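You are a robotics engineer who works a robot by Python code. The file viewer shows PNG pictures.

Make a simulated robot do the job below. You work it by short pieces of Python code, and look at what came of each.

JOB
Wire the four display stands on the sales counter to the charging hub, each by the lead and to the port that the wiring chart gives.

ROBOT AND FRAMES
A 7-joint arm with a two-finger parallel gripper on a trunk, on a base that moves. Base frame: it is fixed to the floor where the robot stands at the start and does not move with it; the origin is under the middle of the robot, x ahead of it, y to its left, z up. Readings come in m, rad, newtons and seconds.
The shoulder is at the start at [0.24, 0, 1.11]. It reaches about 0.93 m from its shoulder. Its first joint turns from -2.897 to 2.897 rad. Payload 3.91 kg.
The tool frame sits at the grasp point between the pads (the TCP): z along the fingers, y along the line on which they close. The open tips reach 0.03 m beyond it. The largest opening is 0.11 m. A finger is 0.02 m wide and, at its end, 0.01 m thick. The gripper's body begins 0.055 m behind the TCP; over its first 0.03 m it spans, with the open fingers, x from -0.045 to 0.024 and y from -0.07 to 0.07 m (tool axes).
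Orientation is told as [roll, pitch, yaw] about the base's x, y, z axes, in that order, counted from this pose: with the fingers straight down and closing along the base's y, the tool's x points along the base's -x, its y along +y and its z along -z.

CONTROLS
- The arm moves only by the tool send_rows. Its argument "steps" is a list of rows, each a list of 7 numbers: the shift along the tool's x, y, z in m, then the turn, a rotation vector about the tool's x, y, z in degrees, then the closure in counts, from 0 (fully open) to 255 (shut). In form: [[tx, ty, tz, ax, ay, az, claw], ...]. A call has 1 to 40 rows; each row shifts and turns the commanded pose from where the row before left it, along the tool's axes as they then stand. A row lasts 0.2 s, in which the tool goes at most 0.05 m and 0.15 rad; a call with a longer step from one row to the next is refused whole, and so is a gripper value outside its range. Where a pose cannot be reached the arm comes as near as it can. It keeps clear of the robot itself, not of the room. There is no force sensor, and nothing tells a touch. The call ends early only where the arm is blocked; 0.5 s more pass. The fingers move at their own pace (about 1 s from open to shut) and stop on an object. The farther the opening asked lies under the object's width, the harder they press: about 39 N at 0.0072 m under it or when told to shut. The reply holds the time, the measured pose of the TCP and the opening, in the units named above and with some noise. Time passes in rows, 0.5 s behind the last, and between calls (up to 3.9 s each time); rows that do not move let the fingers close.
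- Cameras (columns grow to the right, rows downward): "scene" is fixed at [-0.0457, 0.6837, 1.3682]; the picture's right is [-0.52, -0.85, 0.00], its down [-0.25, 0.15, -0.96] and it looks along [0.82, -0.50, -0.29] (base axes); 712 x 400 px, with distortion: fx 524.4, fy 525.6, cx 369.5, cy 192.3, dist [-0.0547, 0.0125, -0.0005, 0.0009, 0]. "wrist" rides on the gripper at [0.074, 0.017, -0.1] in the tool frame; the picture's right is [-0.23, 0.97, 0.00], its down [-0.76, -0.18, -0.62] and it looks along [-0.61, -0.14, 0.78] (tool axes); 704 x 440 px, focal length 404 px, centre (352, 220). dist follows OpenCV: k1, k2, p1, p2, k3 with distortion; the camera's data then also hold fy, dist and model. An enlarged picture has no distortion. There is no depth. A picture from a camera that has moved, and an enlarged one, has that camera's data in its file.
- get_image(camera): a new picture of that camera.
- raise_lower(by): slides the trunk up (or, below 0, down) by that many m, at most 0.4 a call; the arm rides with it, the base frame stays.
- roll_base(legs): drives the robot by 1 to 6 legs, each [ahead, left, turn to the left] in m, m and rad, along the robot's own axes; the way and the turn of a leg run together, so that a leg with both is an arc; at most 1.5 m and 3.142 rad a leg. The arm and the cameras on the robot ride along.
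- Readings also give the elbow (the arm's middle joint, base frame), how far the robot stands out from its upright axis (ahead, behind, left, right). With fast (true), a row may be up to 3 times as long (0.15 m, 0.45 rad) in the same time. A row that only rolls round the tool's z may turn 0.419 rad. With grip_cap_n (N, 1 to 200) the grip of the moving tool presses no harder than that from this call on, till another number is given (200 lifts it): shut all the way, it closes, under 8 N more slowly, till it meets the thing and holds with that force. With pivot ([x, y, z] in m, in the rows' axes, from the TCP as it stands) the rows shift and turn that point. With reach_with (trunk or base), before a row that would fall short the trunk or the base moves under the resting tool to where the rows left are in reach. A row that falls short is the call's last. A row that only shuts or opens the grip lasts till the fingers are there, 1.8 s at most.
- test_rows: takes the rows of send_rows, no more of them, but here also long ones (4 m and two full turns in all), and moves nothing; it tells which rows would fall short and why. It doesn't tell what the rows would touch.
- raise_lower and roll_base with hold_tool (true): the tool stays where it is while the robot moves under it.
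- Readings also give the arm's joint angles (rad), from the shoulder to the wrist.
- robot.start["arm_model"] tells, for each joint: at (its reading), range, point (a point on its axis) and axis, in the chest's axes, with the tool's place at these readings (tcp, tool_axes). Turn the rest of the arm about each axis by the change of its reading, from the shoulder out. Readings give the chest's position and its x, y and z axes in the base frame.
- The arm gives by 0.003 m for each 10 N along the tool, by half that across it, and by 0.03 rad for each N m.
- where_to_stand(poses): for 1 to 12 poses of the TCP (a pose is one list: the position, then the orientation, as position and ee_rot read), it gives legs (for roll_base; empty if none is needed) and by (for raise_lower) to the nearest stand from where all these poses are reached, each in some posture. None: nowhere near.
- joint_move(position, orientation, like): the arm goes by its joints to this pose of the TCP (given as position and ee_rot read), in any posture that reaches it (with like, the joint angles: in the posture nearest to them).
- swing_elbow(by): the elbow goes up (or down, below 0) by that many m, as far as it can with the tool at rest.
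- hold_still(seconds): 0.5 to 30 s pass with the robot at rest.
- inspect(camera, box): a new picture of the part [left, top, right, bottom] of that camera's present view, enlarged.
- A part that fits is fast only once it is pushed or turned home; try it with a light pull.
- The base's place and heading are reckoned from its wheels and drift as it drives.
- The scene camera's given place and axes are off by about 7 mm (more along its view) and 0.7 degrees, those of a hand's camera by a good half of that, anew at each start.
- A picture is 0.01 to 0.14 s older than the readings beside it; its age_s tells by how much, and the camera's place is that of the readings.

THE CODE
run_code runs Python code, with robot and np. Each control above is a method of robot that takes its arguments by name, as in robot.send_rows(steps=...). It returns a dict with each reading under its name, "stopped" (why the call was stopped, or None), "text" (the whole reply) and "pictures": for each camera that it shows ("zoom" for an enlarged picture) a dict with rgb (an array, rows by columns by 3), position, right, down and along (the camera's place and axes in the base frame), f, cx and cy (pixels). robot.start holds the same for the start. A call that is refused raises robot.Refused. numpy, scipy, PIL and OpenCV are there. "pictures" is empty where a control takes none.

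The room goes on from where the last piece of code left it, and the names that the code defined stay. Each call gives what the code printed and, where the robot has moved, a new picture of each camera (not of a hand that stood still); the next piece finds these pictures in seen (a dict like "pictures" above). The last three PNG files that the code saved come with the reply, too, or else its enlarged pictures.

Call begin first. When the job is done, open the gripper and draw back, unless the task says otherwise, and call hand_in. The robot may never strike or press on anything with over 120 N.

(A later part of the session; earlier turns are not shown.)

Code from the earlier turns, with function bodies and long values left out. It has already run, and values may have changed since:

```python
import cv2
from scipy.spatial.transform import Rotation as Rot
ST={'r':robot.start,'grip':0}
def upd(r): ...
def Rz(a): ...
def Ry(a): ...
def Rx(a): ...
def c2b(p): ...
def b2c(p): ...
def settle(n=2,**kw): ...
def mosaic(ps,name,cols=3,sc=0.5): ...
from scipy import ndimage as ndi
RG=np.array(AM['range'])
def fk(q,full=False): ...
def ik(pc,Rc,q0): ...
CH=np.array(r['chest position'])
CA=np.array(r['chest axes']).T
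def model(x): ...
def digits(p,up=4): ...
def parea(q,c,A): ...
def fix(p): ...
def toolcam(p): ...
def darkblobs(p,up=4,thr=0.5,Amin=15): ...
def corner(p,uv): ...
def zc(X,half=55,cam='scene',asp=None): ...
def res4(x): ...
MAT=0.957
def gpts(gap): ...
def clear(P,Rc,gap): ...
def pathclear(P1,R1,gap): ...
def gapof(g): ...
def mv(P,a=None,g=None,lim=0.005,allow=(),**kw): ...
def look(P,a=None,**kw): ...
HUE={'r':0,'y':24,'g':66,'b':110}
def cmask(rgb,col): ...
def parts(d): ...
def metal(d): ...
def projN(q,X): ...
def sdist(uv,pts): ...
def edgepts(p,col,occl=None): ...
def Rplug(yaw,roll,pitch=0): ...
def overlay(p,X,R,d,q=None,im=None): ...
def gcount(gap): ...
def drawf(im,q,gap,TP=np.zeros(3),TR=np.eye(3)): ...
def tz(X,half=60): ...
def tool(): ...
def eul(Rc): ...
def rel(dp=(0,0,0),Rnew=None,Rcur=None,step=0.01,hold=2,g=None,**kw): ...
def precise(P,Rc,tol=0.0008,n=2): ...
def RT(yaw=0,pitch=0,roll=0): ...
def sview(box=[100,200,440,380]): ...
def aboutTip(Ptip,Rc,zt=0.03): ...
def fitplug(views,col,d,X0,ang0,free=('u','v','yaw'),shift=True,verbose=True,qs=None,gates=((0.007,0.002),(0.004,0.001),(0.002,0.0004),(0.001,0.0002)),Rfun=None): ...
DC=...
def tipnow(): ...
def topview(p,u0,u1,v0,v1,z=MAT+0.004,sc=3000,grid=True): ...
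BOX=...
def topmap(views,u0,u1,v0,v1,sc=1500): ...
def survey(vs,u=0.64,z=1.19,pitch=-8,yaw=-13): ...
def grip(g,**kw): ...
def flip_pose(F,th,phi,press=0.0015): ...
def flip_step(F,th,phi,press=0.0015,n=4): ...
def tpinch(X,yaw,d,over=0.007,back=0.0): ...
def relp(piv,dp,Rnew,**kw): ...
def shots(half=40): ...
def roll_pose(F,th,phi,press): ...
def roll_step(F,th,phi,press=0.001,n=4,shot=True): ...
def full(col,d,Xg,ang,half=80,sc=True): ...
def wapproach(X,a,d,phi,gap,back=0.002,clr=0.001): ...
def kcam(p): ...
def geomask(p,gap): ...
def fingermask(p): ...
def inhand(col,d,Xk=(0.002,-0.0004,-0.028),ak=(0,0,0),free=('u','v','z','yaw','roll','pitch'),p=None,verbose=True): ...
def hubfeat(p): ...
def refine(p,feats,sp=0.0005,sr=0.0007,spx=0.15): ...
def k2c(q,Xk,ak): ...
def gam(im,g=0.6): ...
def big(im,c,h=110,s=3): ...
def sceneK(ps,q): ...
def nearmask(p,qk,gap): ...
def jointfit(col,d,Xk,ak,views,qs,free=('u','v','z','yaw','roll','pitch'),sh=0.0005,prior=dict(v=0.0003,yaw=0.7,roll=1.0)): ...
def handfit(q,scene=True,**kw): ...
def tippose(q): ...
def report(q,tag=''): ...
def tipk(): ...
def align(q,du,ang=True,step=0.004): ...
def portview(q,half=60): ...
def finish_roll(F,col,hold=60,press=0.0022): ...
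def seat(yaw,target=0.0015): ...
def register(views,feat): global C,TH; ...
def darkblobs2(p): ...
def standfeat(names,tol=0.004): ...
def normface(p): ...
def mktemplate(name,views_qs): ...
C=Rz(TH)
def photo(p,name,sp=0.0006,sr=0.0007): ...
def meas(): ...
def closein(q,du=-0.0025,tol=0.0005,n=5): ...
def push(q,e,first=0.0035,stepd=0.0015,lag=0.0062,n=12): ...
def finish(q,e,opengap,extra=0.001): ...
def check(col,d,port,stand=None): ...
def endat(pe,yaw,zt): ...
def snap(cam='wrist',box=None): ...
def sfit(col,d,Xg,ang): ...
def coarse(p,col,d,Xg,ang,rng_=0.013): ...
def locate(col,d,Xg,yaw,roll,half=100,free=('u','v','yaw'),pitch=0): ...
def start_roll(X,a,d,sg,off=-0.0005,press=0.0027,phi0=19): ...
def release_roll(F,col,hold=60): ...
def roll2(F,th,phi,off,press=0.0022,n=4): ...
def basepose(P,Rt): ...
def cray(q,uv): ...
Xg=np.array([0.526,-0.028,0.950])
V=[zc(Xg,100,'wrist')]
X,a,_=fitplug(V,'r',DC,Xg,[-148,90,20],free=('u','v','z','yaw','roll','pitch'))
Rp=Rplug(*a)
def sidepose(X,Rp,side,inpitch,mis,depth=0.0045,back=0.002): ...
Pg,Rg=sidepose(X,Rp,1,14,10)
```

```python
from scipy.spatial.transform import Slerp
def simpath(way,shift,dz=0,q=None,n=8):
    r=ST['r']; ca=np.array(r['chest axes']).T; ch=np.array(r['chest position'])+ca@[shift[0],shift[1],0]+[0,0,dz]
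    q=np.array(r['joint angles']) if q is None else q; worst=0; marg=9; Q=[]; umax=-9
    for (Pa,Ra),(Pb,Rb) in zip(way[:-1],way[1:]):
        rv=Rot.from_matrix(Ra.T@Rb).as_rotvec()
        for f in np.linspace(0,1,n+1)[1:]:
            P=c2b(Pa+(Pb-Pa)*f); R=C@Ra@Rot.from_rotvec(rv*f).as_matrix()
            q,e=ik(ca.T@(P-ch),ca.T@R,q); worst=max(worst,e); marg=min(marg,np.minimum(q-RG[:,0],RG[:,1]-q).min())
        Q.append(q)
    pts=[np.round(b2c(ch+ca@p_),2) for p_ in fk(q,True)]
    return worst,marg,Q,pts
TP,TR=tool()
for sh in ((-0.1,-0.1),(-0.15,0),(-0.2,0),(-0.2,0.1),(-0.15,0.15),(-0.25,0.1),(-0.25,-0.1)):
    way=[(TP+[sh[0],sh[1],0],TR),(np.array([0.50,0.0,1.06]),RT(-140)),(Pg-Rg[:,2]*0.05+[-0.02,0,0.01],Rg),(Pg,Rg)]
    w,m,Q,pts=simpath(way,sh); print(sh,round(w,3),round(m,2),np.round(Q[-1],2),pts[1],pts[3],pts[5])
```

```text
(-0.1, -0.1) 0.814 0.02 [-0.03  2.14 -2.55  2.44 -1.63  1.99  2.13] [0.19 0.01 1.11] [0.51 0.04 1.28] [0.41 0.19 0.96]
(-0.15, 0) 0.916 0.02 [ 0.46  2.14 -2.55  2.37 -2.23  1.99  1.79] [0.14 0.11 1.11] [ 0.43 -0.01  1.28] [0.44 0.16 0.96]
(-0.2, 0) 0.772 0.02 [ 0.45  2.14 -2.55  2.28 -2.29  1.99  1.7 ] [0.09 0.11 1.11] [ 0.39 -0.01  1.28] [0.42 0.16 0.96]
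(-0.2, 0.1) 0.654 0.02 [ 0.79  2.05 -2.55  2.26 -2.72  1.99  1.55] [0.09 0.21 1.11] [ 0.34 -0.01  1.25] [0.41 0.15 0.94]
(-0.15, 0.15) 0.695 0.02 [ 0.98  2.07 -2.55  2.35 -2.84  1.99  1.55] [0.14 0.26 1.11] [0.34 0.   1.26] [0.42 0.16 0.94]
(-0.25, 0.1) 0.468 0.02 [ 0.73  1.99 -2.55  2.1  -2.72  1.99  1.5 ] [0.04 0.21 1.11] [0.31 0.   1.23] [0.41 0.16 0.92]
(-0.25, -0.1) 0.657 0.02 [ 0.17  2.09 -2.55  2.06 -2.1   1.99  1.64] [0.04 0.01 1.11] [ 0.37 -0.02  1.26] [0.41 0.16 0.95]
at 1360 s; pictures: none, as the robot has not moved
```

```python
for hd,side,ip in ((-110,1,0),(-125,1,0),(-158,-1,50),(-185,-1,30),(-215,-1,5),(-235,-1,0)):
    Rq=Rplug(hd,90,25) if hd!=-158 else Rp
    Xq=np.r_[np.array([0.543,-0.018])+Rq[:2,0]*0.023,0.944]
    Pq,Rr_=sidepose(Xq,Rq,side,ip,12); c=clear(Pq,Rr_,0.022)
    print(hd,side,ip,'z',np.round(Rr_[:,2],2),{k[0]:round(float(v),3) for k,v in c.items() if k[1]=='mat'})
    for sh,dz in (((0,0),0),((-0.15,0),0),((-0.15,0.15),0),((-0.3,0),0),((-0.3,0.15),0),((-0.3,0.0),-0.15),((-0.3,0.15),-0.15)):
        way=[(TP+[sh[0],sh[1],dz+0.0],TR),(np.array([0.50,0.0,1.06]),RT(hd+side*ip)),(Pq-Rr_[:,2]*0.05+[-0.02,0,0.01],Rr_),(Pq,Rr_)]
        w,m,Q,pts=simpath(way,sh,dz,n=6)
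        if w<0.02: print('   ',sh,dz,round(w,3),round(m,2),np.round(Q[-1],2),pts[3],pts[5])
```

```text
-110 1 0 z [ 0.95 -0.25 -0.19] {'cam': 0.091, 'back': 0.12, 'finger': 0.004, 'body': 0.082}
    (-0.3, 0.15) 0 0.0 0.02 [ 1.73  0.75 -1.42  2.08 -2.84  0.74 -0.63] [-0.02  0.01  0.85] [0.32 0.02 0.99]
    (-0.3, 0.15) -0.15 0.0 0.05 [ 1.63  1.18 -1.26  2.14 -2.63  0.92 -0.35] [ 0.01 -0.08  0.83] [0.32 0.02 0.99]
-125 1 0 z [ 0.85 -0.49 -0.19] {'cam': 0.066, 'back': 0.095, 'finger': 0.005, 'body': 0.067}
    (-0.3, 0.0) -0.15 0.0 0.05 [ 1.27  1.89 -1.62  2.33 -2.76  1.5   0.69] [ 0.13 -0.2   1.07] [0.34 0.08 0.99]
    (-0.3, 0.15) -0.15 0.003 0.02 [ 1.59  1.81 -1.61  2.19 -2.84  1.08  0.54] [ 0.02 -0.09  1.04] [0.34 0.08 0.99]
-158 -1 50 z [0.55 0.83 0.06] {'cam': 0.006, 'back': 0.026, 'finger': 0.003, 'body': 0.015}
    (-0.15, 0) 0 0.0 0.03 [ 2.04  0.74 -1.54  1.97 -0.84  1.2  -0.31] [ 0.06 -0.12  0.84] [ 0.4  -0.22  0.93]
    (-0.15, 0.15) 0 0.0 0.14 [ 1.83  0.88 -1.27  1.5  -0.67  1.49 -0.45] [ 0.1  -0.02  0.89] [ 0.4  -0.22  0.93]
    (-0.3, 0) 0 0.0 0.12 [ 1.48  0.81 -1.26  1.58 -0.83  1.11 -0.39] [ 0.05 -0.15  0.87] [ 0.4  -0.22  0.93]
    (-0.3, 0.15) 0 0.0 0.19 [ 1.35  1.   -1.09  1.06 -0.67  1.45 -0.56] [ 0.09 -0.03  0.93] [ 0.4  -0.22  0.93]
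    (-0.3, 0.0) -0.15 0.0 0.02 [ 1.37  0.94 -1.    1.7  -0.9   1.08 -0.04] [ 0.08 -0.18  0.76] [ 0.4  -0.22  0.93]
    (-0.3, 0.15) -0.15 0.0 0.04 [ 1.36  1.15 -0.98  1.21 -0.64  1.37 -0.29] [ 0.09 -0.06  0.83] [ 0.4  -0.22  0.93]
-185 -1 30 z [0.6  0.8  0.05] {'cam': -0.003, 'back': 0.041, 'finger': 0.006, 'body': 0.028}
    (-0.15, 0) 0 0.0 0.02 [ 2.11  0.74 -1.6   2.04 -0.89  1.12 -0.14] [ 0.05 -0.11  0.84] [ 0.39 -0.2   0.93]
    (-0.15, 0.15) 0 0.0 0.14 [ 1.9   0.87 -1.32  1.59 -0.7   1.4  -0.28] [ 0.08 -0.01  0.88] [ 0.39 -0.2   0.93]
    (-0.3, 0) 0 0.0 0.1 [ 1.54  0.8  -1.31  1.67 -0.88  1.   -0.2 ] [ 0.03 -0.15  0.87] [ 0.39 -0.2   0.93]
    (-0.3, 0.15) 0 0.0 0.18 [ 1.43  0.96 -1.13  1.19 -0.7   1.33 -0.37] [ 0.07 -0.03  0.92] [ 0.39 -0.2   0.93]
    (-0.3, 0.0) -0.15 0.0 0.02 [ 1.41  0.93 -1.03  1.79 -0.97  0.99  0.17] [ 0.07 -0.18  0.76] [ 0.39 -0.2   0.93]
    (-0.3, 0.15) -0.15 0.0 0.03 [ 1.42  1.13 -1.02  1.33 -0.67  1.26 -0.11] [ 0.07 -0.06  0.82] [ 0.39 -0.2   0.93]
-215 -1 5 z [ 0.7   0.7  -0.15] {'cam': 0.016, 'back': 0.062, 'finger': 0.006, 'body': 0.045}
    (-0.15, 0) 0 0.0 0.02 [ 2.14  0.89 -1.65  2.21 -1.09  0.92  0.1 ] [ 0.02 -0.14  0.88] [ 0.37 -0.17  0.98]
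    (-0.15, 0.15) 0 0.0 0.13 [ 2.01  0.94 -1.39  1.79 -0.87  1.21 -0.11] [ 0.05 -0.02  0.9 ] [ 0.37 -0.17  0.98]
    (-0.3, 0) 0 0.0 0.09 [ 1.61  0.95 -1.44  1.85 -1.1   0.78  0.1 ] [ 0.01 -0.18  0.9 ] [ 0.37 -0.17  0.98]
    (-0.3, 0.15) 0 0.0 0.17 [ 1.55  1.01 -1.24  1.43 -0.89  1.11 -0.15] [ 0.03 -0.05  0.93] [ 0.37 -0.17  0.98]
    (-0.3, 0.0) -0.15 0.0 0.02 [ 1.48  1.08 -1.13  1.92 -1.18  0.88  0.47] [ 0.05 -0.21  0.81] [ 0.37 -0.17  0.98]
    (-0.3, 0.15) -0.15 0.0 0.02 [ 1.51  1.21 -1.1   1.5  -0.84  1.1   0.1 ] [ 0.04 -0.08  0.85] [ 0.37 -0.17  0.98]
-235 -1 0 z [ 0.85  0.49 -0.19] {'cam': 0.05, 'back': 0.095, 'finger': 0.005, 'body': 0.067}
    (-0.15, 0) 0 0.016 0.02 [ 2.23  1.   -1.8   2.4  -1.45  0.58  0.47] [-0.02 -0.14  0.91] [ 0.34 -0.12  0.99]
    (-0.15, 0.15) 0 0.0 0.09 [ 2.17  0.93 -1.51  2.01 -1.08  0.92  0.12] [0.01 0.   0.9 ] [ 0.34 -0.12  0.99]
    (-0.3, 0) 0 0.0 0.06 [ 1.68  1.16 -1.67  2.06 -1.53  0.33  0.67] [-0.01 -0.22  0.96] [ 0.34 -0.12  0.99]
    (-0.3, 0.15) 0 0.0 0.15 [ 1.69  0.99 -1.37  1.7  -1.13  0.77  0.14] [-0.01 -0.04  0.92] [ 0.34 -0.12  0.99]
    (-0.3, 0.0) -0.15 0.0 0.02 [ 1.57  1.21 -1.27  2.11 -1.63  0.63  1.01] [ 0.02 -0.23  0.84] [ 0.34 -0.12  0.99]
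    (-0.3, 0.15) -0.15 0.0 0.02 [ 1.62  1.21 -1.17  1.76 -1.13  0.81  0.44] [ 0.01 -0.08  0.85] [ 0.34 -0.12  0.99]
at 1360 s; pictures: none, as the robot has not moved
```

```python
grip(gcount(0.022))
Rt=RT(a[0]); tip=X+[0,0,-0.005]; P=aboutTip(tip,Rt)
print({k[0]:round(float(v),4) for k,v in clear(P,Rt,0.022).items() if k[1]=='mat'})
mv(P+[0,0,0.03],Rt); settle(); precise(P+[0,0,0.03],Rt,n=1); rel([0,0,-0.03],step=0.006); precise(P,Rt,n=1)
i0=tz([0.01,0,0.03],90); grip(255,grip_cap_n=200)
rel([0,0,0.025],step=0.008); i1=zc([0.56,-0.02,0.97],70)
piv=[0.021,0,0.016]; TP,TR=tool(); e0=TP+TR@piv; print(e0)
relp(piv,np.array([0.535,-0.01,MAT+0.018])-e0,RT(-215)); i2=zc([0.56,-0.02,0.97],70)
r=relp(piv,[0,0,0],RT(-275)); tool(); print(r['joint angles'])
mosaic([i0,i1,i2,zc([0.65,0.0,0.97],130)],'a.png',2,1)
```

```text
gap [0.022, 0.022]
{'cam': 0.0923, 'back': 0.1123, 'finger': 0.007, 'body': 0.0673}
tool [ 0.5242 -0.026   0.9991] [  -0.04   -0.16 -158.25] err mm [-0.6  0.3  0.1]
tool [ 0.5239 -0.026   0.9696] [  -0.2     0.3  -158.27] err mm [-0.3  0.2 -0.3]
gap [0.0057, 0.0057]
[ 0.5429 -0.0187  0.9781]
[1.747, 1.915, -1.349, 2.525, -1.19, 1.412, 2.443]
at 1376 s; pictures: scene, wrist, a.png
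```

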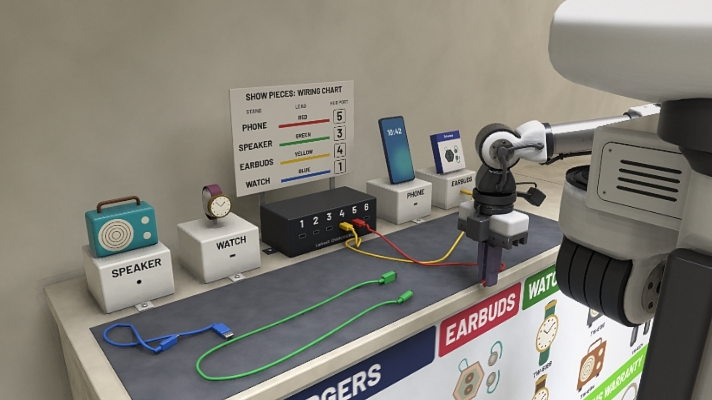

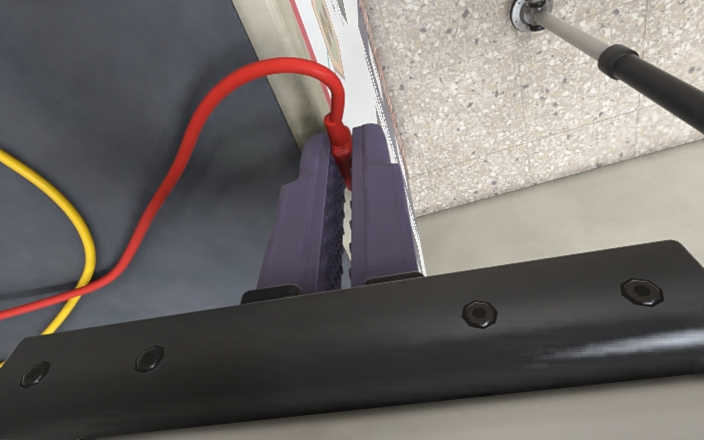

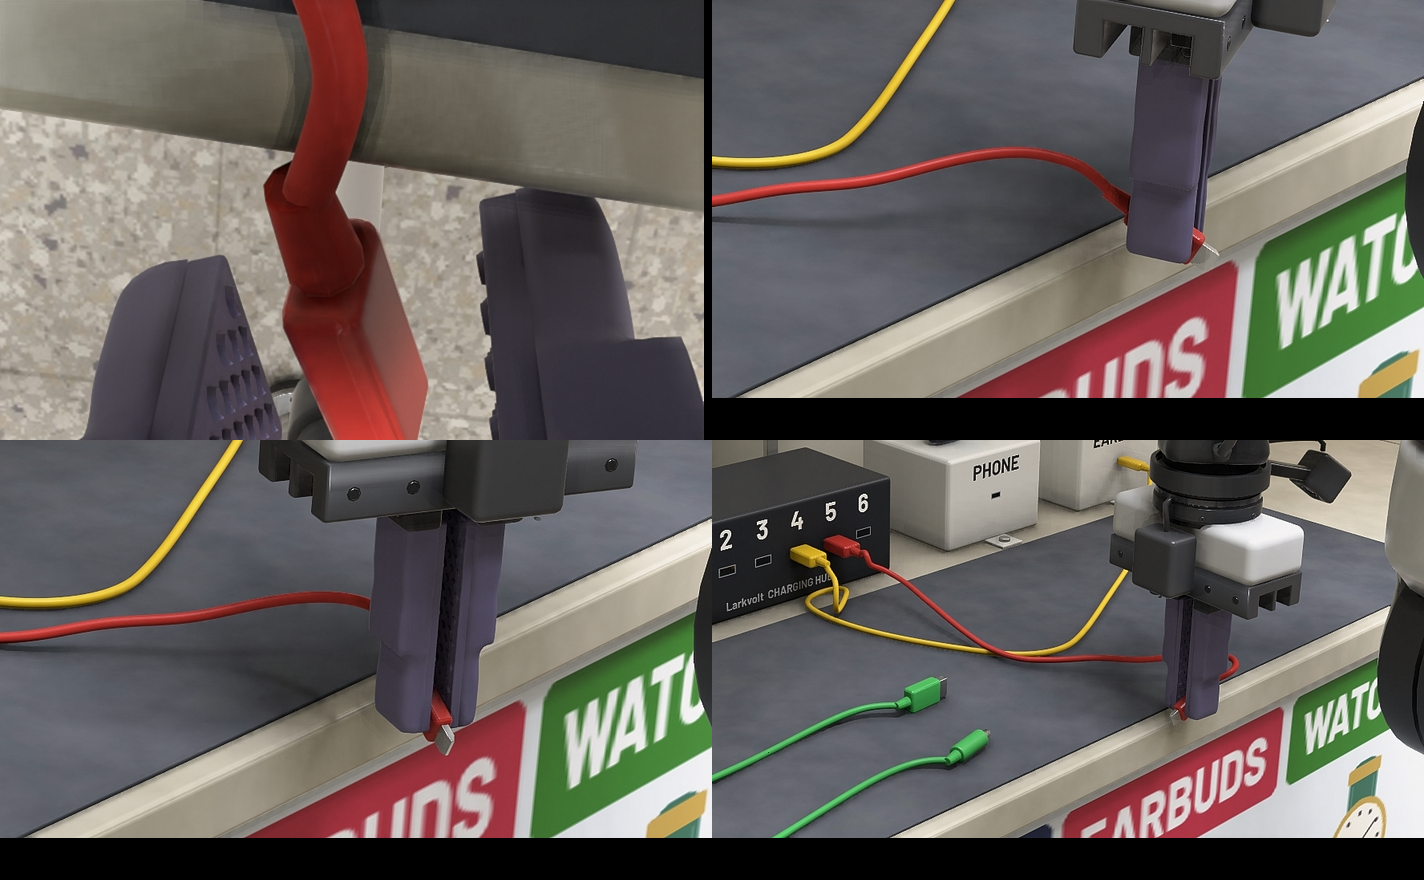

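```python
rel([-0.006,0.004,0],step=0.003); upd(robot.hold_still(seconds=20)); print(tipnow())
grip(gcount(0.012)); grip(gcount(0.05)); rel([0,0,0.03],step=0.008); tool()
mosaic([zc([0.535,-0.0,0.955],45),ST['w']['rgb']],'a.png',2,1)
```

```text
[0.5332 0.0124 0.9625]
gap [0.0119, 0.0119]
gap [0.0495, 0.0495]
at 1402 s; pictures: scene, wrist, a.png
```

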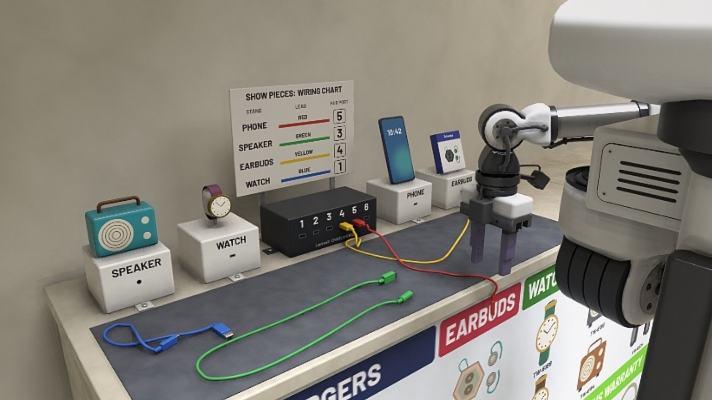

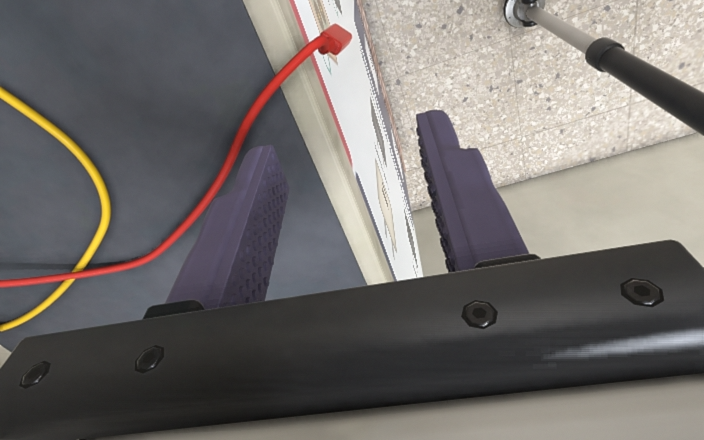

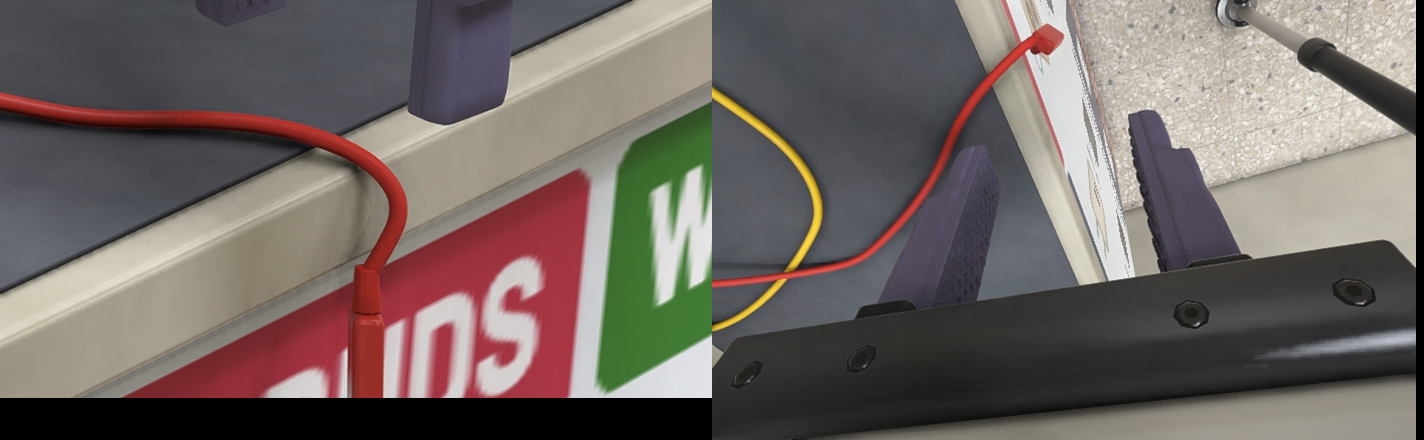

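```python
S1=zc([0.53,-0.02,0.915],32)
V=[]
for P_,an in (([0.535,0.045,1.02],(-275,0,0)),([0.53,-0.085,1.02],(-85,0,0))):
    look(P_,an); V.append(zc([0.53,-0.015,0.915],70,'wrist'))
mosaic([S1]+V,'a.png',2,1)
```

```text
Traceback (most recent call last):
  File "code142", line 4, in <module>
    look(P_,an); V.append(zc([0.53,-0.015,0.915],70,'wrist'))
    ~~~~^^^^^^^
  File "code26", line 45, in look
    mv(P,a,**kw); settle(); ST['w']=snap(); return ST['w']
    ~~^^^^^^^^^^
  File "code26", line 40, in mv
    if 'every row' not in tx: raise RuntimeError(tx)
                              ^^^^^^^^^^^^^^^^^^^^^^
RuntimeError: would fall short: row 5, 6, 7, 8, 9, 10, 11, 12, 13, 14, 15, 16, 17, 18, 19, 20 (row 5: the arm would meet the robot's body; short by 0.007 m and 0.14 rad; another posture of the arm reaches the last pose; with reach_with the robot looks for a place from which the rows are in reach)
at 1404 s; pictures: scene, wrist, 1871_zoom.png, 1876_zoom.png
```

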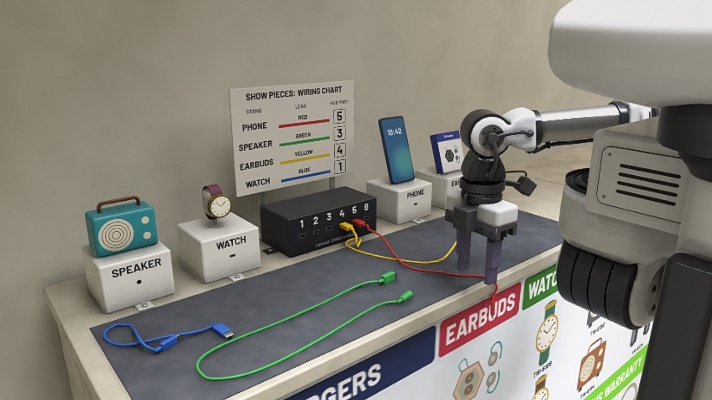

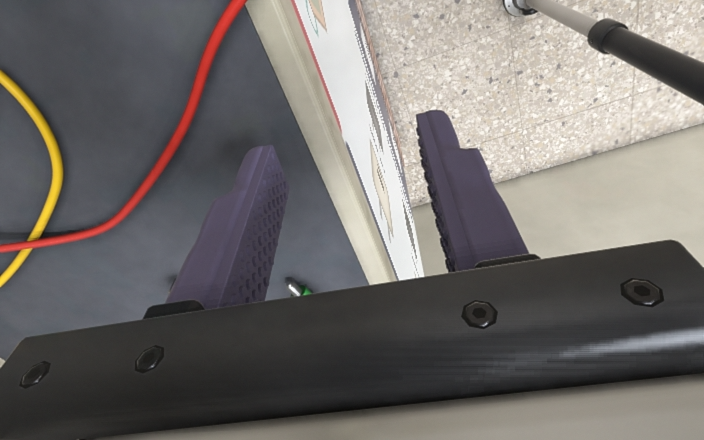

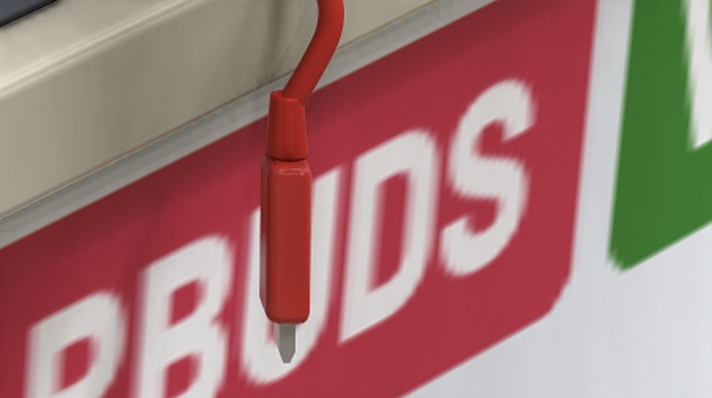

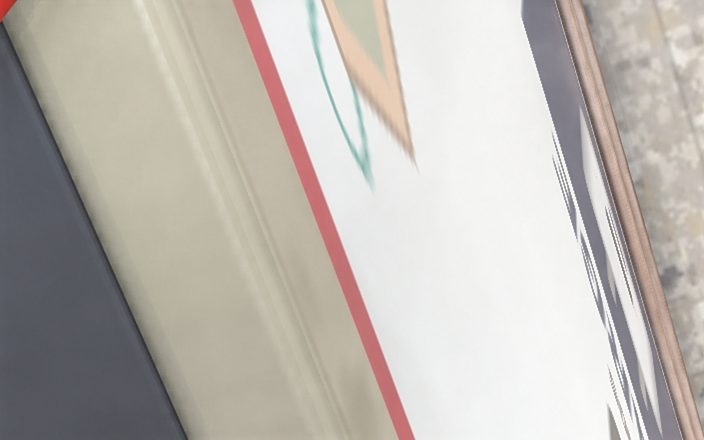

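```python
mv([0.56,0.0,1.07],(-210,0,0)); mv([0.56,-0.02,1.07],(-148,0,0))
Rs=RT(-145,-85,0); Xh=np.array([0.53,-0.02,0.905]); Ps=aboutTip(Xh,Rs)
TP,TR=tool()
for sh in ((-0.2,0.0),(-0.2,0.1),(-0.25,0.05),(-0.25,0.12),(-0.3,0.1)):
    way=[(TP+[sh[0],sh[1],0],TR),(np.array([0.46,-0.05,1.0]),RT(-145,-45)),(Ps-Rs[:,2]*0.06,Rs),(Ps,Rs)]
    w,m,Q,pts=simpath(way,sh); print(sh,round(w,3),round(m,2),np.round(Q[-1],2),pts[1],pts[3],pts[5])
print({k[0]:round(float(v),4) for k,v in clear(Ps,Rs,0.022).items() if k[1]=='mat'})
```

```text
(-0.2, 0.0) 0.0 0.21 [ 2.18  0.55 -1.65  2.13 -1.41  0.96 -0.96] [0.09 0.11 1.11] [ 0.01 -0.06  0.8 ] [ 0.34 -0.15  0.93]
(-0.2, 0.1) 0.0 0.23 [ 2.    0.6  -1.33  1.88 -1.24  1.13 -1.09] [0.09 0.21 1.11] [0.03 0.01 0.82] [ 0.34 -0.15  0.93]
(-0.25, 0.05) 0.0 0.24 [ 1.88  0.61 -1.39  1.91 -1.32  0.96 -1.03] [0.04 0.16 1.11] [ 0.01 -0.05  0.82] [ 0.34 -0.15  0.93]
(-0.25, 0.12) 0.0 0.25 [ 1.78  0.67 -1.22  1.72 -1.2   1.07 -1.14] [0.04 0.23 1.11] [ 0.02 -0.    0.83] [ 0.34 -0.15  0.93]
(-0.3, 0.1) 0.0 0.26 [ 1.63  0.71 -1.19  1.65 -1.22  0.98 -1.13] [-0.01  0.21  1.11] [ 0.01 -0.03  0.84] [ 0.34 -0.15  0.93]
{'cam': 0.079, 'back': 0.0808, 'finger': 0.0052, 'body': 0.0455}
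at 1409 s; pictures: scene, wrist
```

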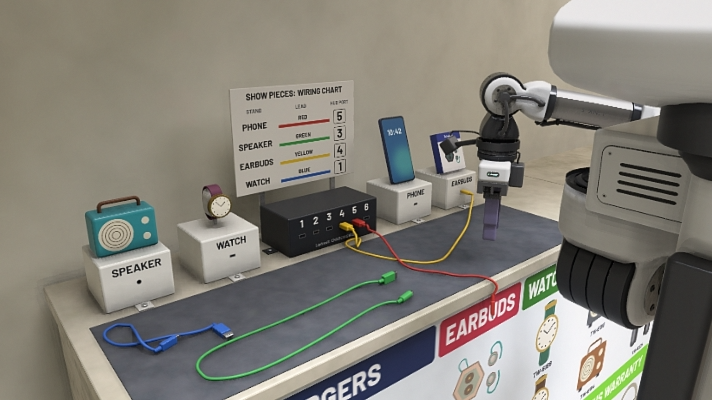

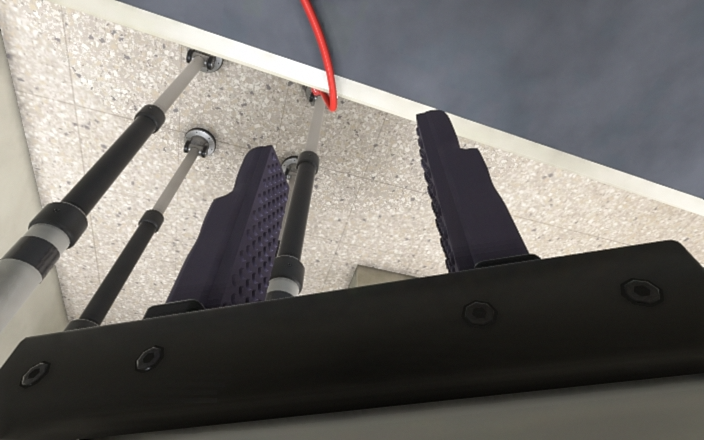

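```python
r=upd(robot.roll_base(legs=[[-0.27,0.10,0]])); print(r['stopped'],r['robot x, y, heading'])
mv([0.42,-0.06,1.03],(-145,-30,0)); print(ST['r']['elbow'])
mv([0.43,-0.08,0.96],(-145,-60,0)); print(ST['r']['elbow'])
look(Ps-Rs[:,2]*0.06,Rs); print(ST['r']['elbow'],ST['r']['joint angles'])
V=[zc(Xh,90,'wrist')]; mosaic(V,'a.png',1,1)
```

```text
None [-0.2595, 0.1747, 0.168]
[0.0226, -0.1419, 1.0771]
[-0.0265, -0.0993, 0.9283]
[-0.013, -0.0221, 0.8343] [1.822, 0.682, -1.201, 1.714, -1.176, 1.121, -1.138]
at 1416 s; pictures: scene, wrist, a.png
```

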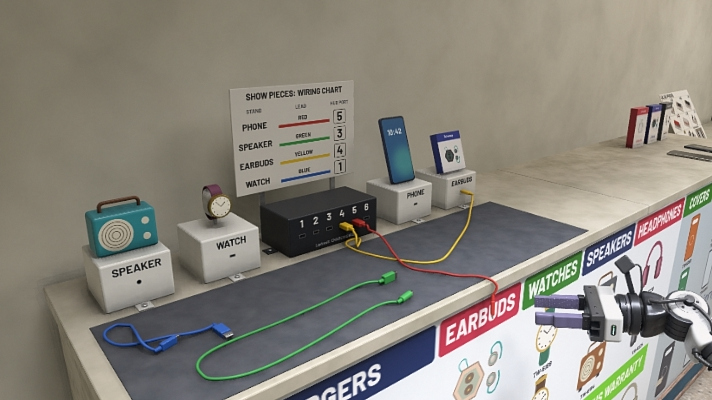

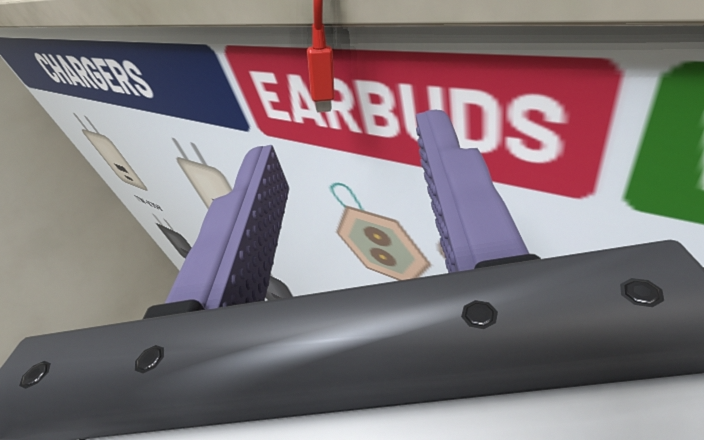

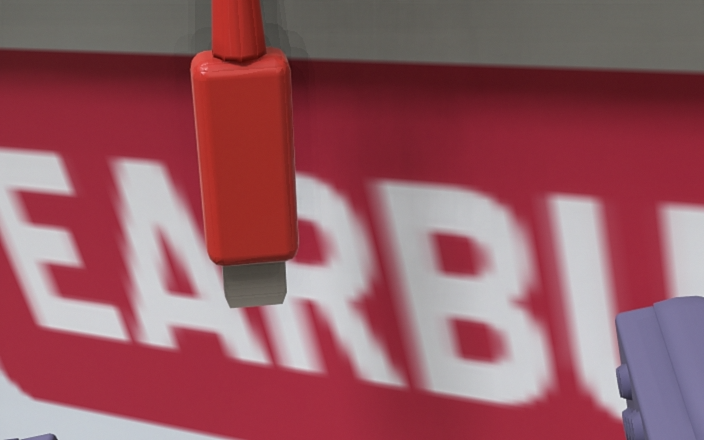

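```python
print(HUE)
print(V[0]['rgb'][150,240],V[0]['rgb'][120,450],V[0]['rgb'][120,100])
Xh=np.array([0.532,-0.012,0.912])
V=[zc(Xh,100,'wrist')]
R2=RT(-175,-85,0); look(aboutTip(Xh,R2)-R2[:,2]*0.045,R2); V.append(zc(Xh,100,'wrist'))
R3=RT(-125,-85,0); look(aboutTip(Xh,R3)-R3[:,2]*0.045,R3); V.append(zc(Xh,100,'wrist'))
mosaic(V,'a.png',2,1)
```

```text
{'r': 0, 'y': 24, 'g': 66, 'b': 110}
[154  44  37] [121  32  44] [146  40  55]
at 1421 s; pictures: scene, wrist, a.png
```

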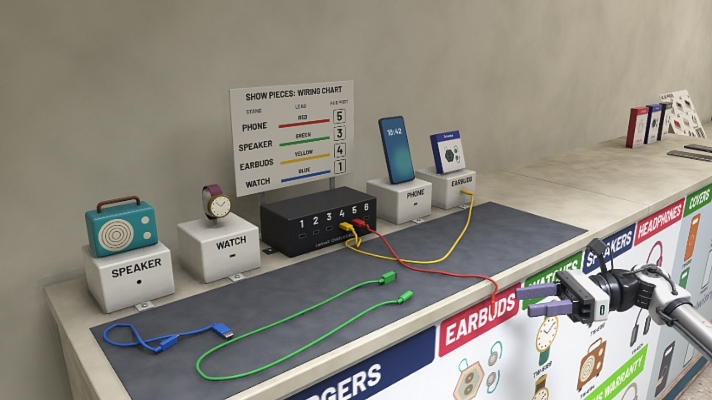

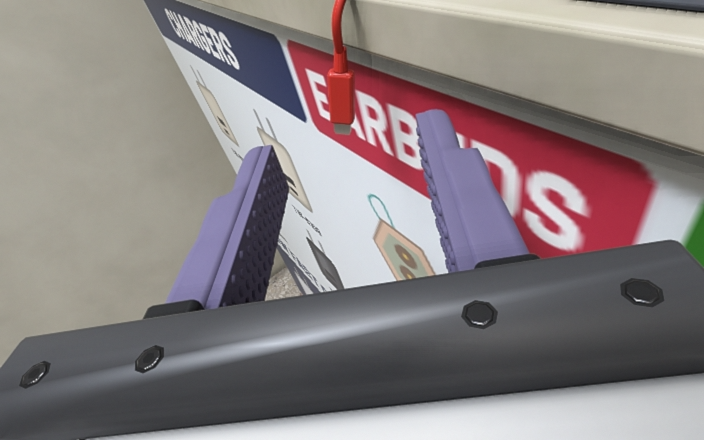

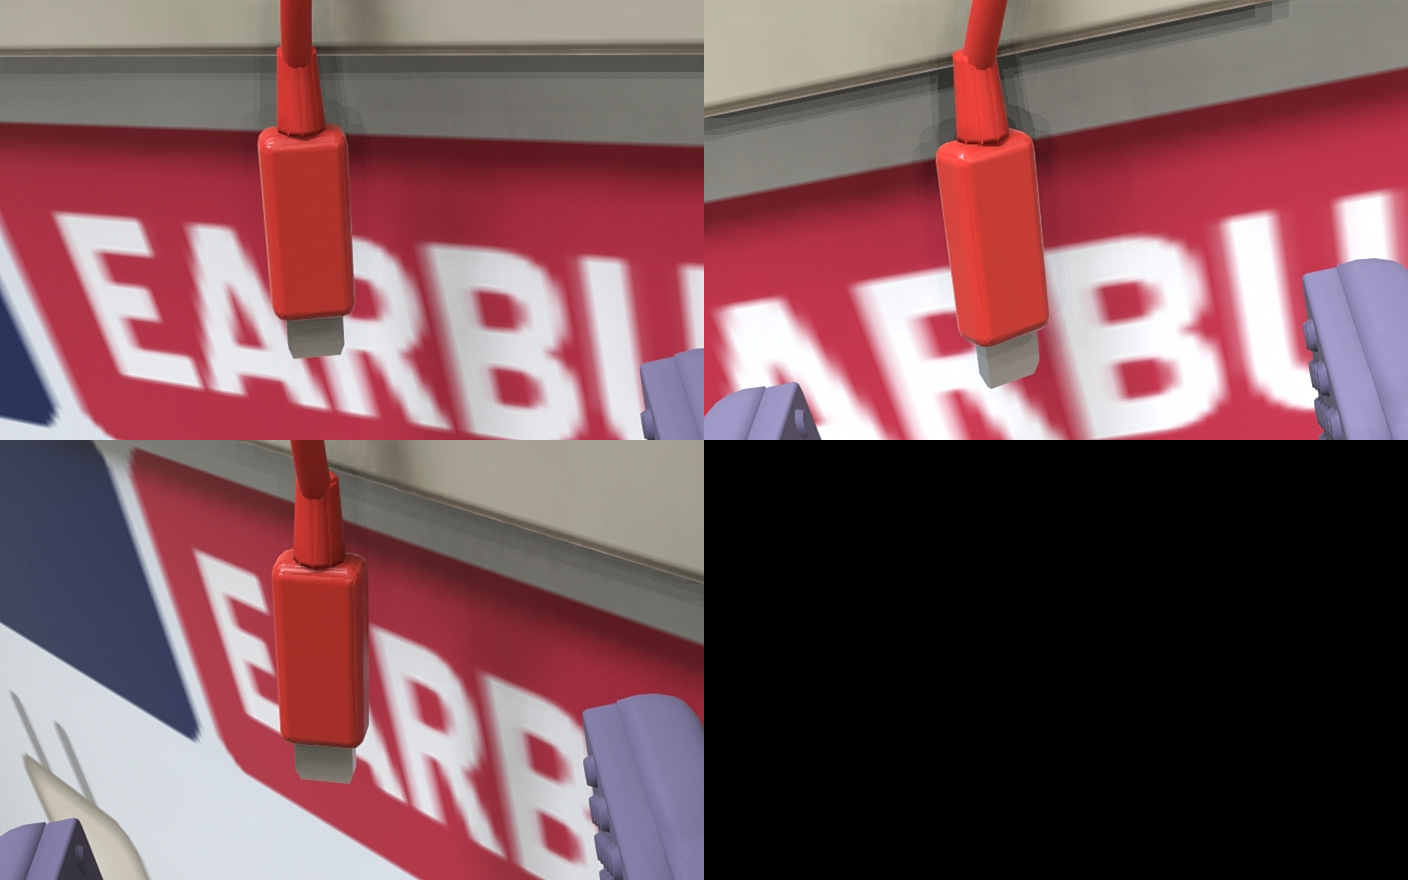

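```python
_cmask0=cmask
def cmask(rgb,col):
    if col!='R': return _cmask0(rgb,col)
    f=cv2.GaussianBlur(rgb,(0,0),0.8).astype(float)
    m=_cmask0(rgb,'r')&((f[...,2]-f[...,1])<0.035*f[...,0])
    return ndi.binary_opening(ndi.binary_closing(m,iterations=2),iterations=2)
for p in V: p['occ']=np.zeros(p['rgb'].shape[:2],bool)
def tri2(views,uvs):
    A_=np.zeros((3,3));b_=np.zeros(3)
    for p,uv in zip(views,uvs):
        q=fix(p); d=cray(q,uv); M=np.eye(3)-np.outer(d,d); A_+=M; b_+=M@q['position']
    return np.linalg.solve(A_,b_)
X0=tri2(V,[(306,222),(289,240),(320,211)]); print(X0)
Rh=lambda yaw,roll,pitch: Rz(yaw)@Rx(roll)@Ry(90+pitch)
X,a,_=fitplug(V,'R',DC,X0,[-145,0,0],free=('u','v','z','yaw','roll','pitch'),Rfun=Rh,gates=((0.003,0.001),(0.002,0.0004),(0.001,0.0002)))
Rp=Rh(*a); print(Rp)
mosaic([overlay(p,X,Rp,DC) for p in V],'a.png',2,1)
# slab: lower front edge as a line
q0_,q2_=fix(V[0]),fix(V[2]); q1_=fix(V[1])
for q,uvs in ((q0_,((0,53),(700,56))),(q1_,((0,115),(500,8))),(q2_,((200,15),(700,141)))):
    for uv in uvs:
        d=cray(q,uv); print(np.round(q['position']+d*(0.548-q['position'][0])/d[0],4))
```

```text
[ 0.5323 -0.0032  0.9109]
R X [ 0.5327 -0.0028  0.9106] yaw/roll/pitch [-136.3  -12.7   -2. ] {} rms mm 0.12 [290, 308, 281] [-0.5  0.3 -0.  -0.2]
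[[-0.1766  0.6746 -0.7167]
 [ 0.1345 -0.7048 -0.6966]
 [-0.975  -0.2195  0.0337]]
[0.548  0.0682 0.9278]
[ 0.548  -0.0573  0.9272]
[0.548  0.0341 0.9278]
[ 0.548  -0.0333  0.9282]
[0.548  0.0491 0.9217]
[ 0.548  -0.0585  0.9268]
at 1421 s; pictures: a.png
```

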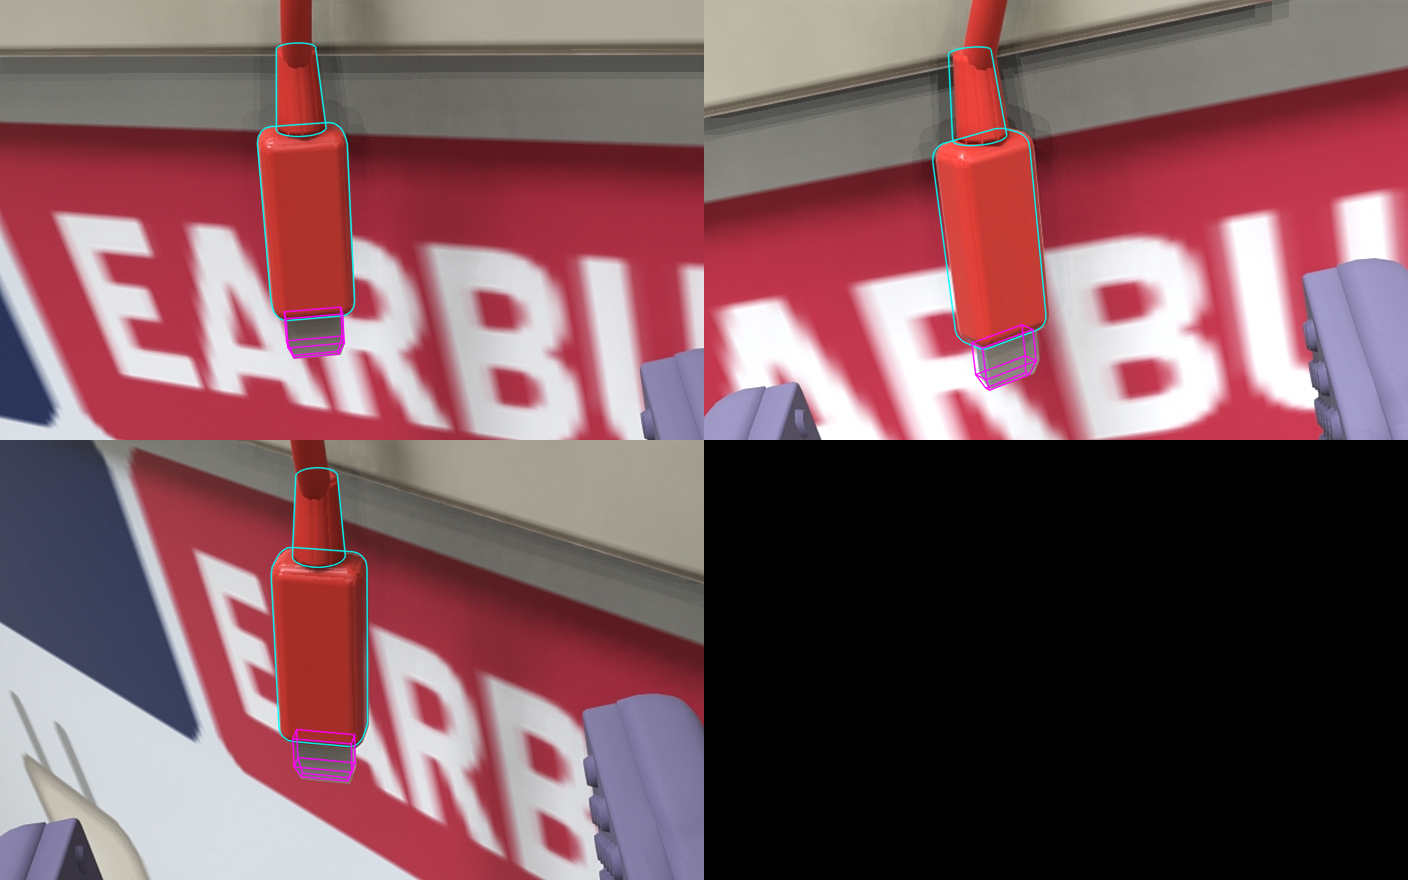

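```python
print('cabinet',tri2([V[0],V[2]],[(55,213),(194,110)]))
cab=tri2([V[0],V[2]],[(55,213),(194,110)])[0]
BOX[0]=('mat',[0.548,-1,0.926],[1.2,0.62,0.957])
BOX[:]=[b for b in BOX if b[0]!='cab']+[('cab',[min(cab,0.566)-0.002,-1,0],[1.2,0.62,0.93])]
Rg=np.c_[-Rp[:,0],Rp[:,1],-Rp[:,2]]@Ry(-3); tip=X-Rp[:,0]*0.003+Rg[:,2]*0.0045; Pg=aboutTip(tip,Rg)
print(Rg[:,2]@Rp[:,0],{k:round(float(v),4) for k,v in clear(Pg,Rg,0.019).items() if k[1] in('mat','cab')})
grip(gcount(0.019))
mv(Pg-Rg[:,2]*0.02,Rg); settle(); precise(Pg-Rg[:,2]*0.02,Rg,n=1)
i0=tz([0.005,0,0.04],90)
mosaic([i0,zc(X,40)],'a.png',2,1)
```

```text
cabinet [0.557  0.0836 0.8945]
0.05233595624294381 {('cam', 'mat'): 0.0481, ('back', 'mat'): 0.0466, ('finger', 'mat'): 0.006, ('body', 'mat'): 0.0193, ('cam', 'cab'): 0.0651, ('back', 'cab'): 0.0582, ('finger', 'cab'): 0.0034, ('body', 'cab'): 0.0263}
gap [0.0188, 0.0188]
tool [ 0.5016 -0.0333  0.9175] [-68.2   76.09 155.72] err mm [-0.5 -1.9 -0.1]
at 1425 s; pictures: scene, wrist, a.png
```

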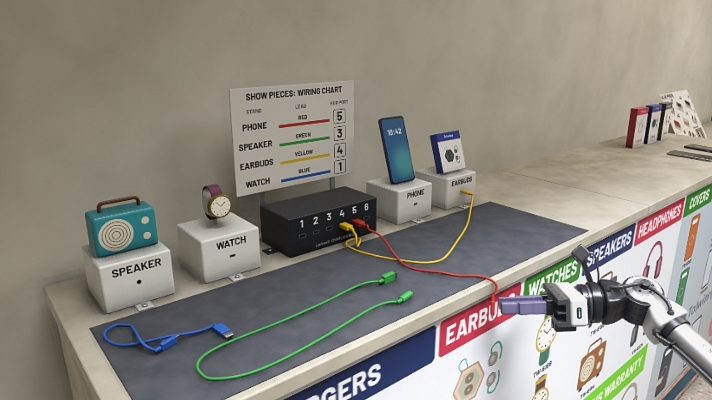

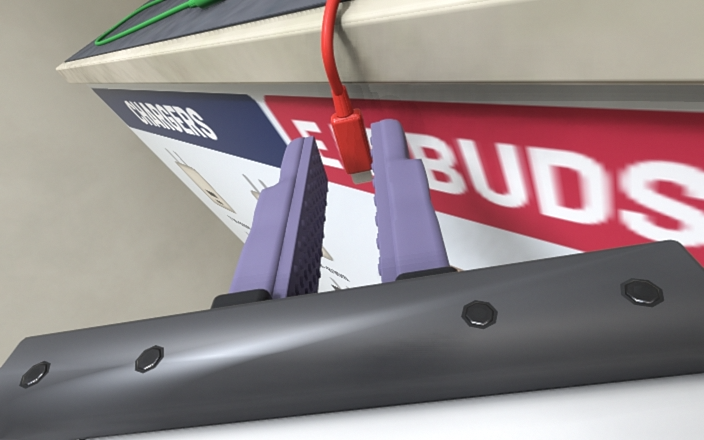

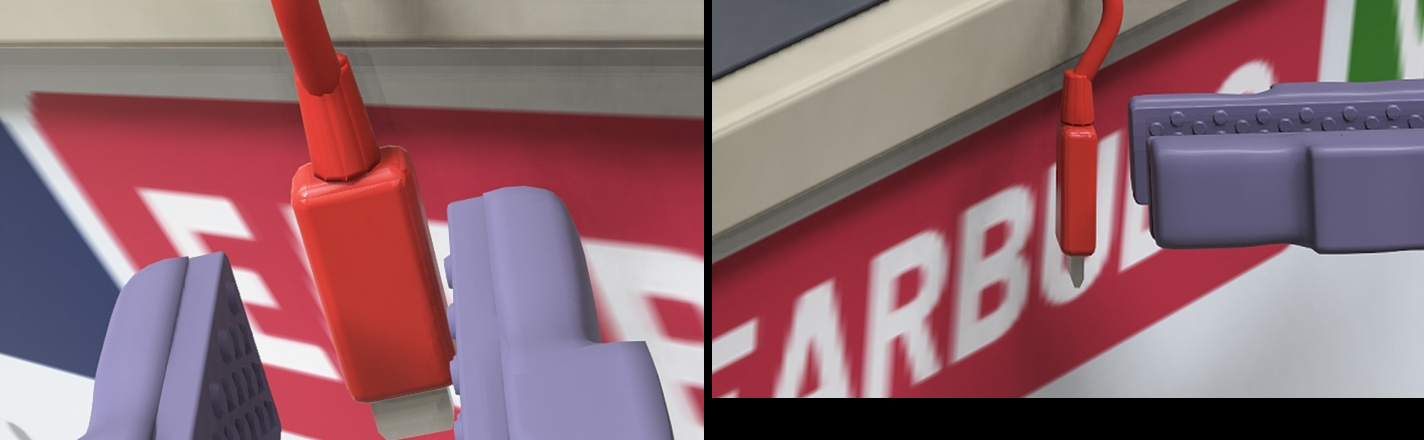

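```python
TP,TR=tool(); rel(Pg-Rg[:,2]*0.006-TP,step=0.004); precise(Pg-Rg[:,2]*0.0005,Rg,n=2)
i0=tz([0.005,0,0.03],80); i1=zc(X,30)
grip(255,grip_cap_n=5); grip(255,grip_cap_n=200); tool()
mosaic([i0,i1,tz([0.005,0,0.03],80),zc(X,30)],'a.png',2,1)
```

```text
tool [ 0.5153 -0.0213  0.9153] [-69.08  76.36 155.4 ] err mm [-0.4 -0.2  0.5]
gap [0.0115, 0.0116]
gap [0.0108, 0.0108]
at 1432 s; pictures: scene, wrist, a.png
```

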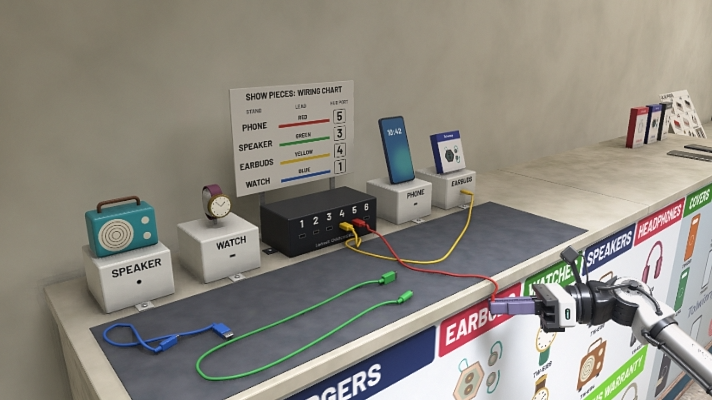

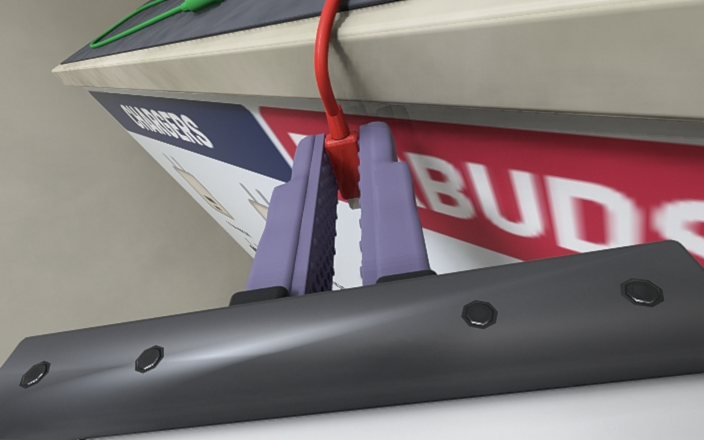

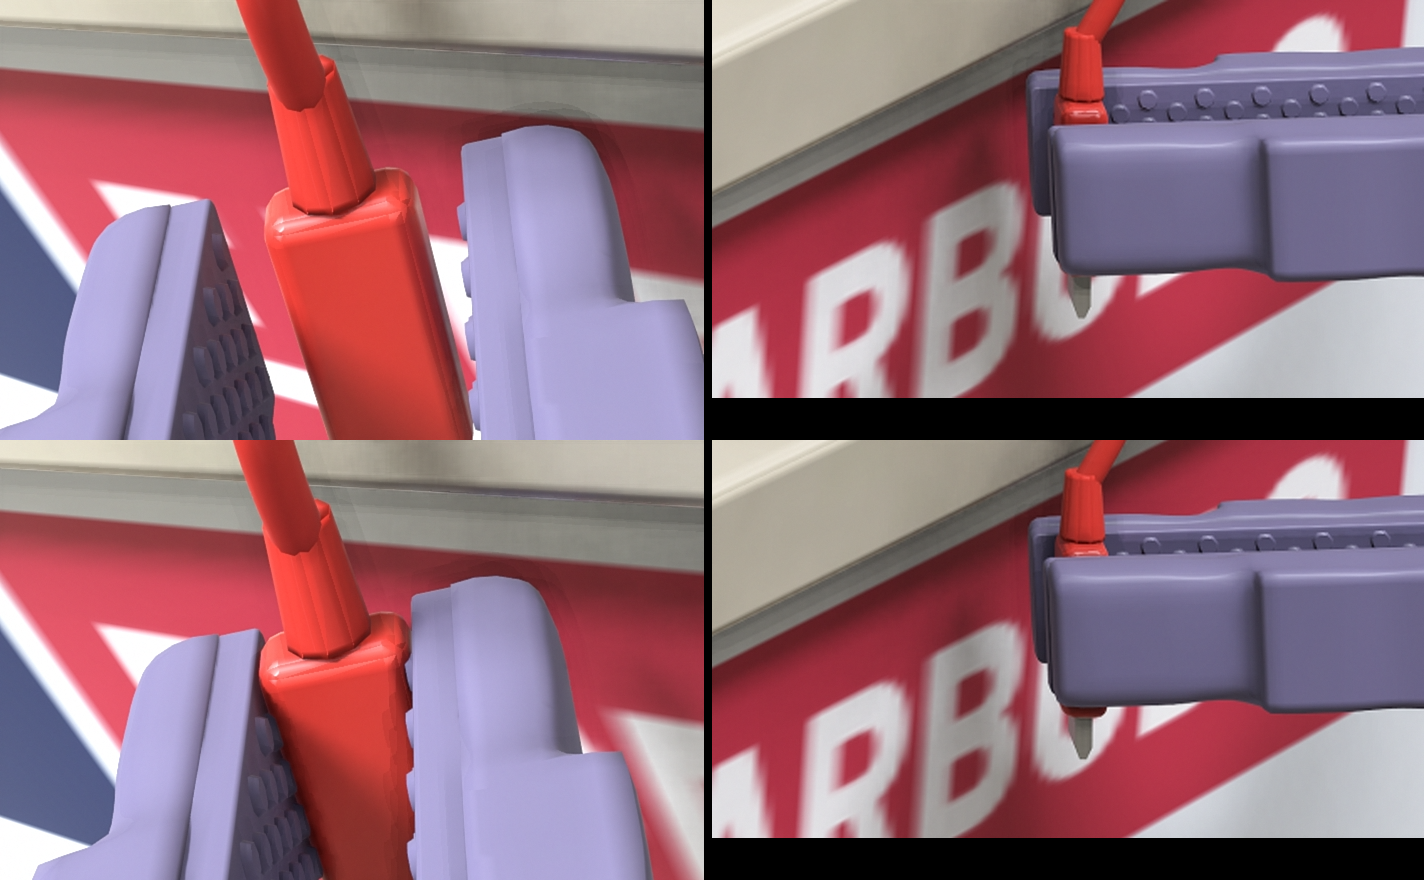

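```python
rel([-0.008,0,0.003],step=0.004); TP,TR=tool()
mv(TP+[0,0,0.07],TR,step=0.012)
R2=RT(-140,-45,0); mv(aboutTip(np.array([0.55,-0.01,1.01]),R2),R2,step=0.012,astep=0.09); i0=zc([0.62,0,0.99],130)
R2=RT(-135,0,0); mv(aboutTip(np.array([0.58,-0.04,1.01]),R2),R2,step=0.012,astep=0.09); i1=zc([0.62,0,0.99],130)
print(ST['r']['joint angles'],ST['r']['elbow'])
mosaic([i0,i1],'a.png',2,1)
```

```text
[1.035, 1.794, -1.518, 1.168, -1.384, 1.705, -0.625] [0.2291, -0.029, 1.1893]
at 1440 s; pictures: scene, wrist, a.png
```

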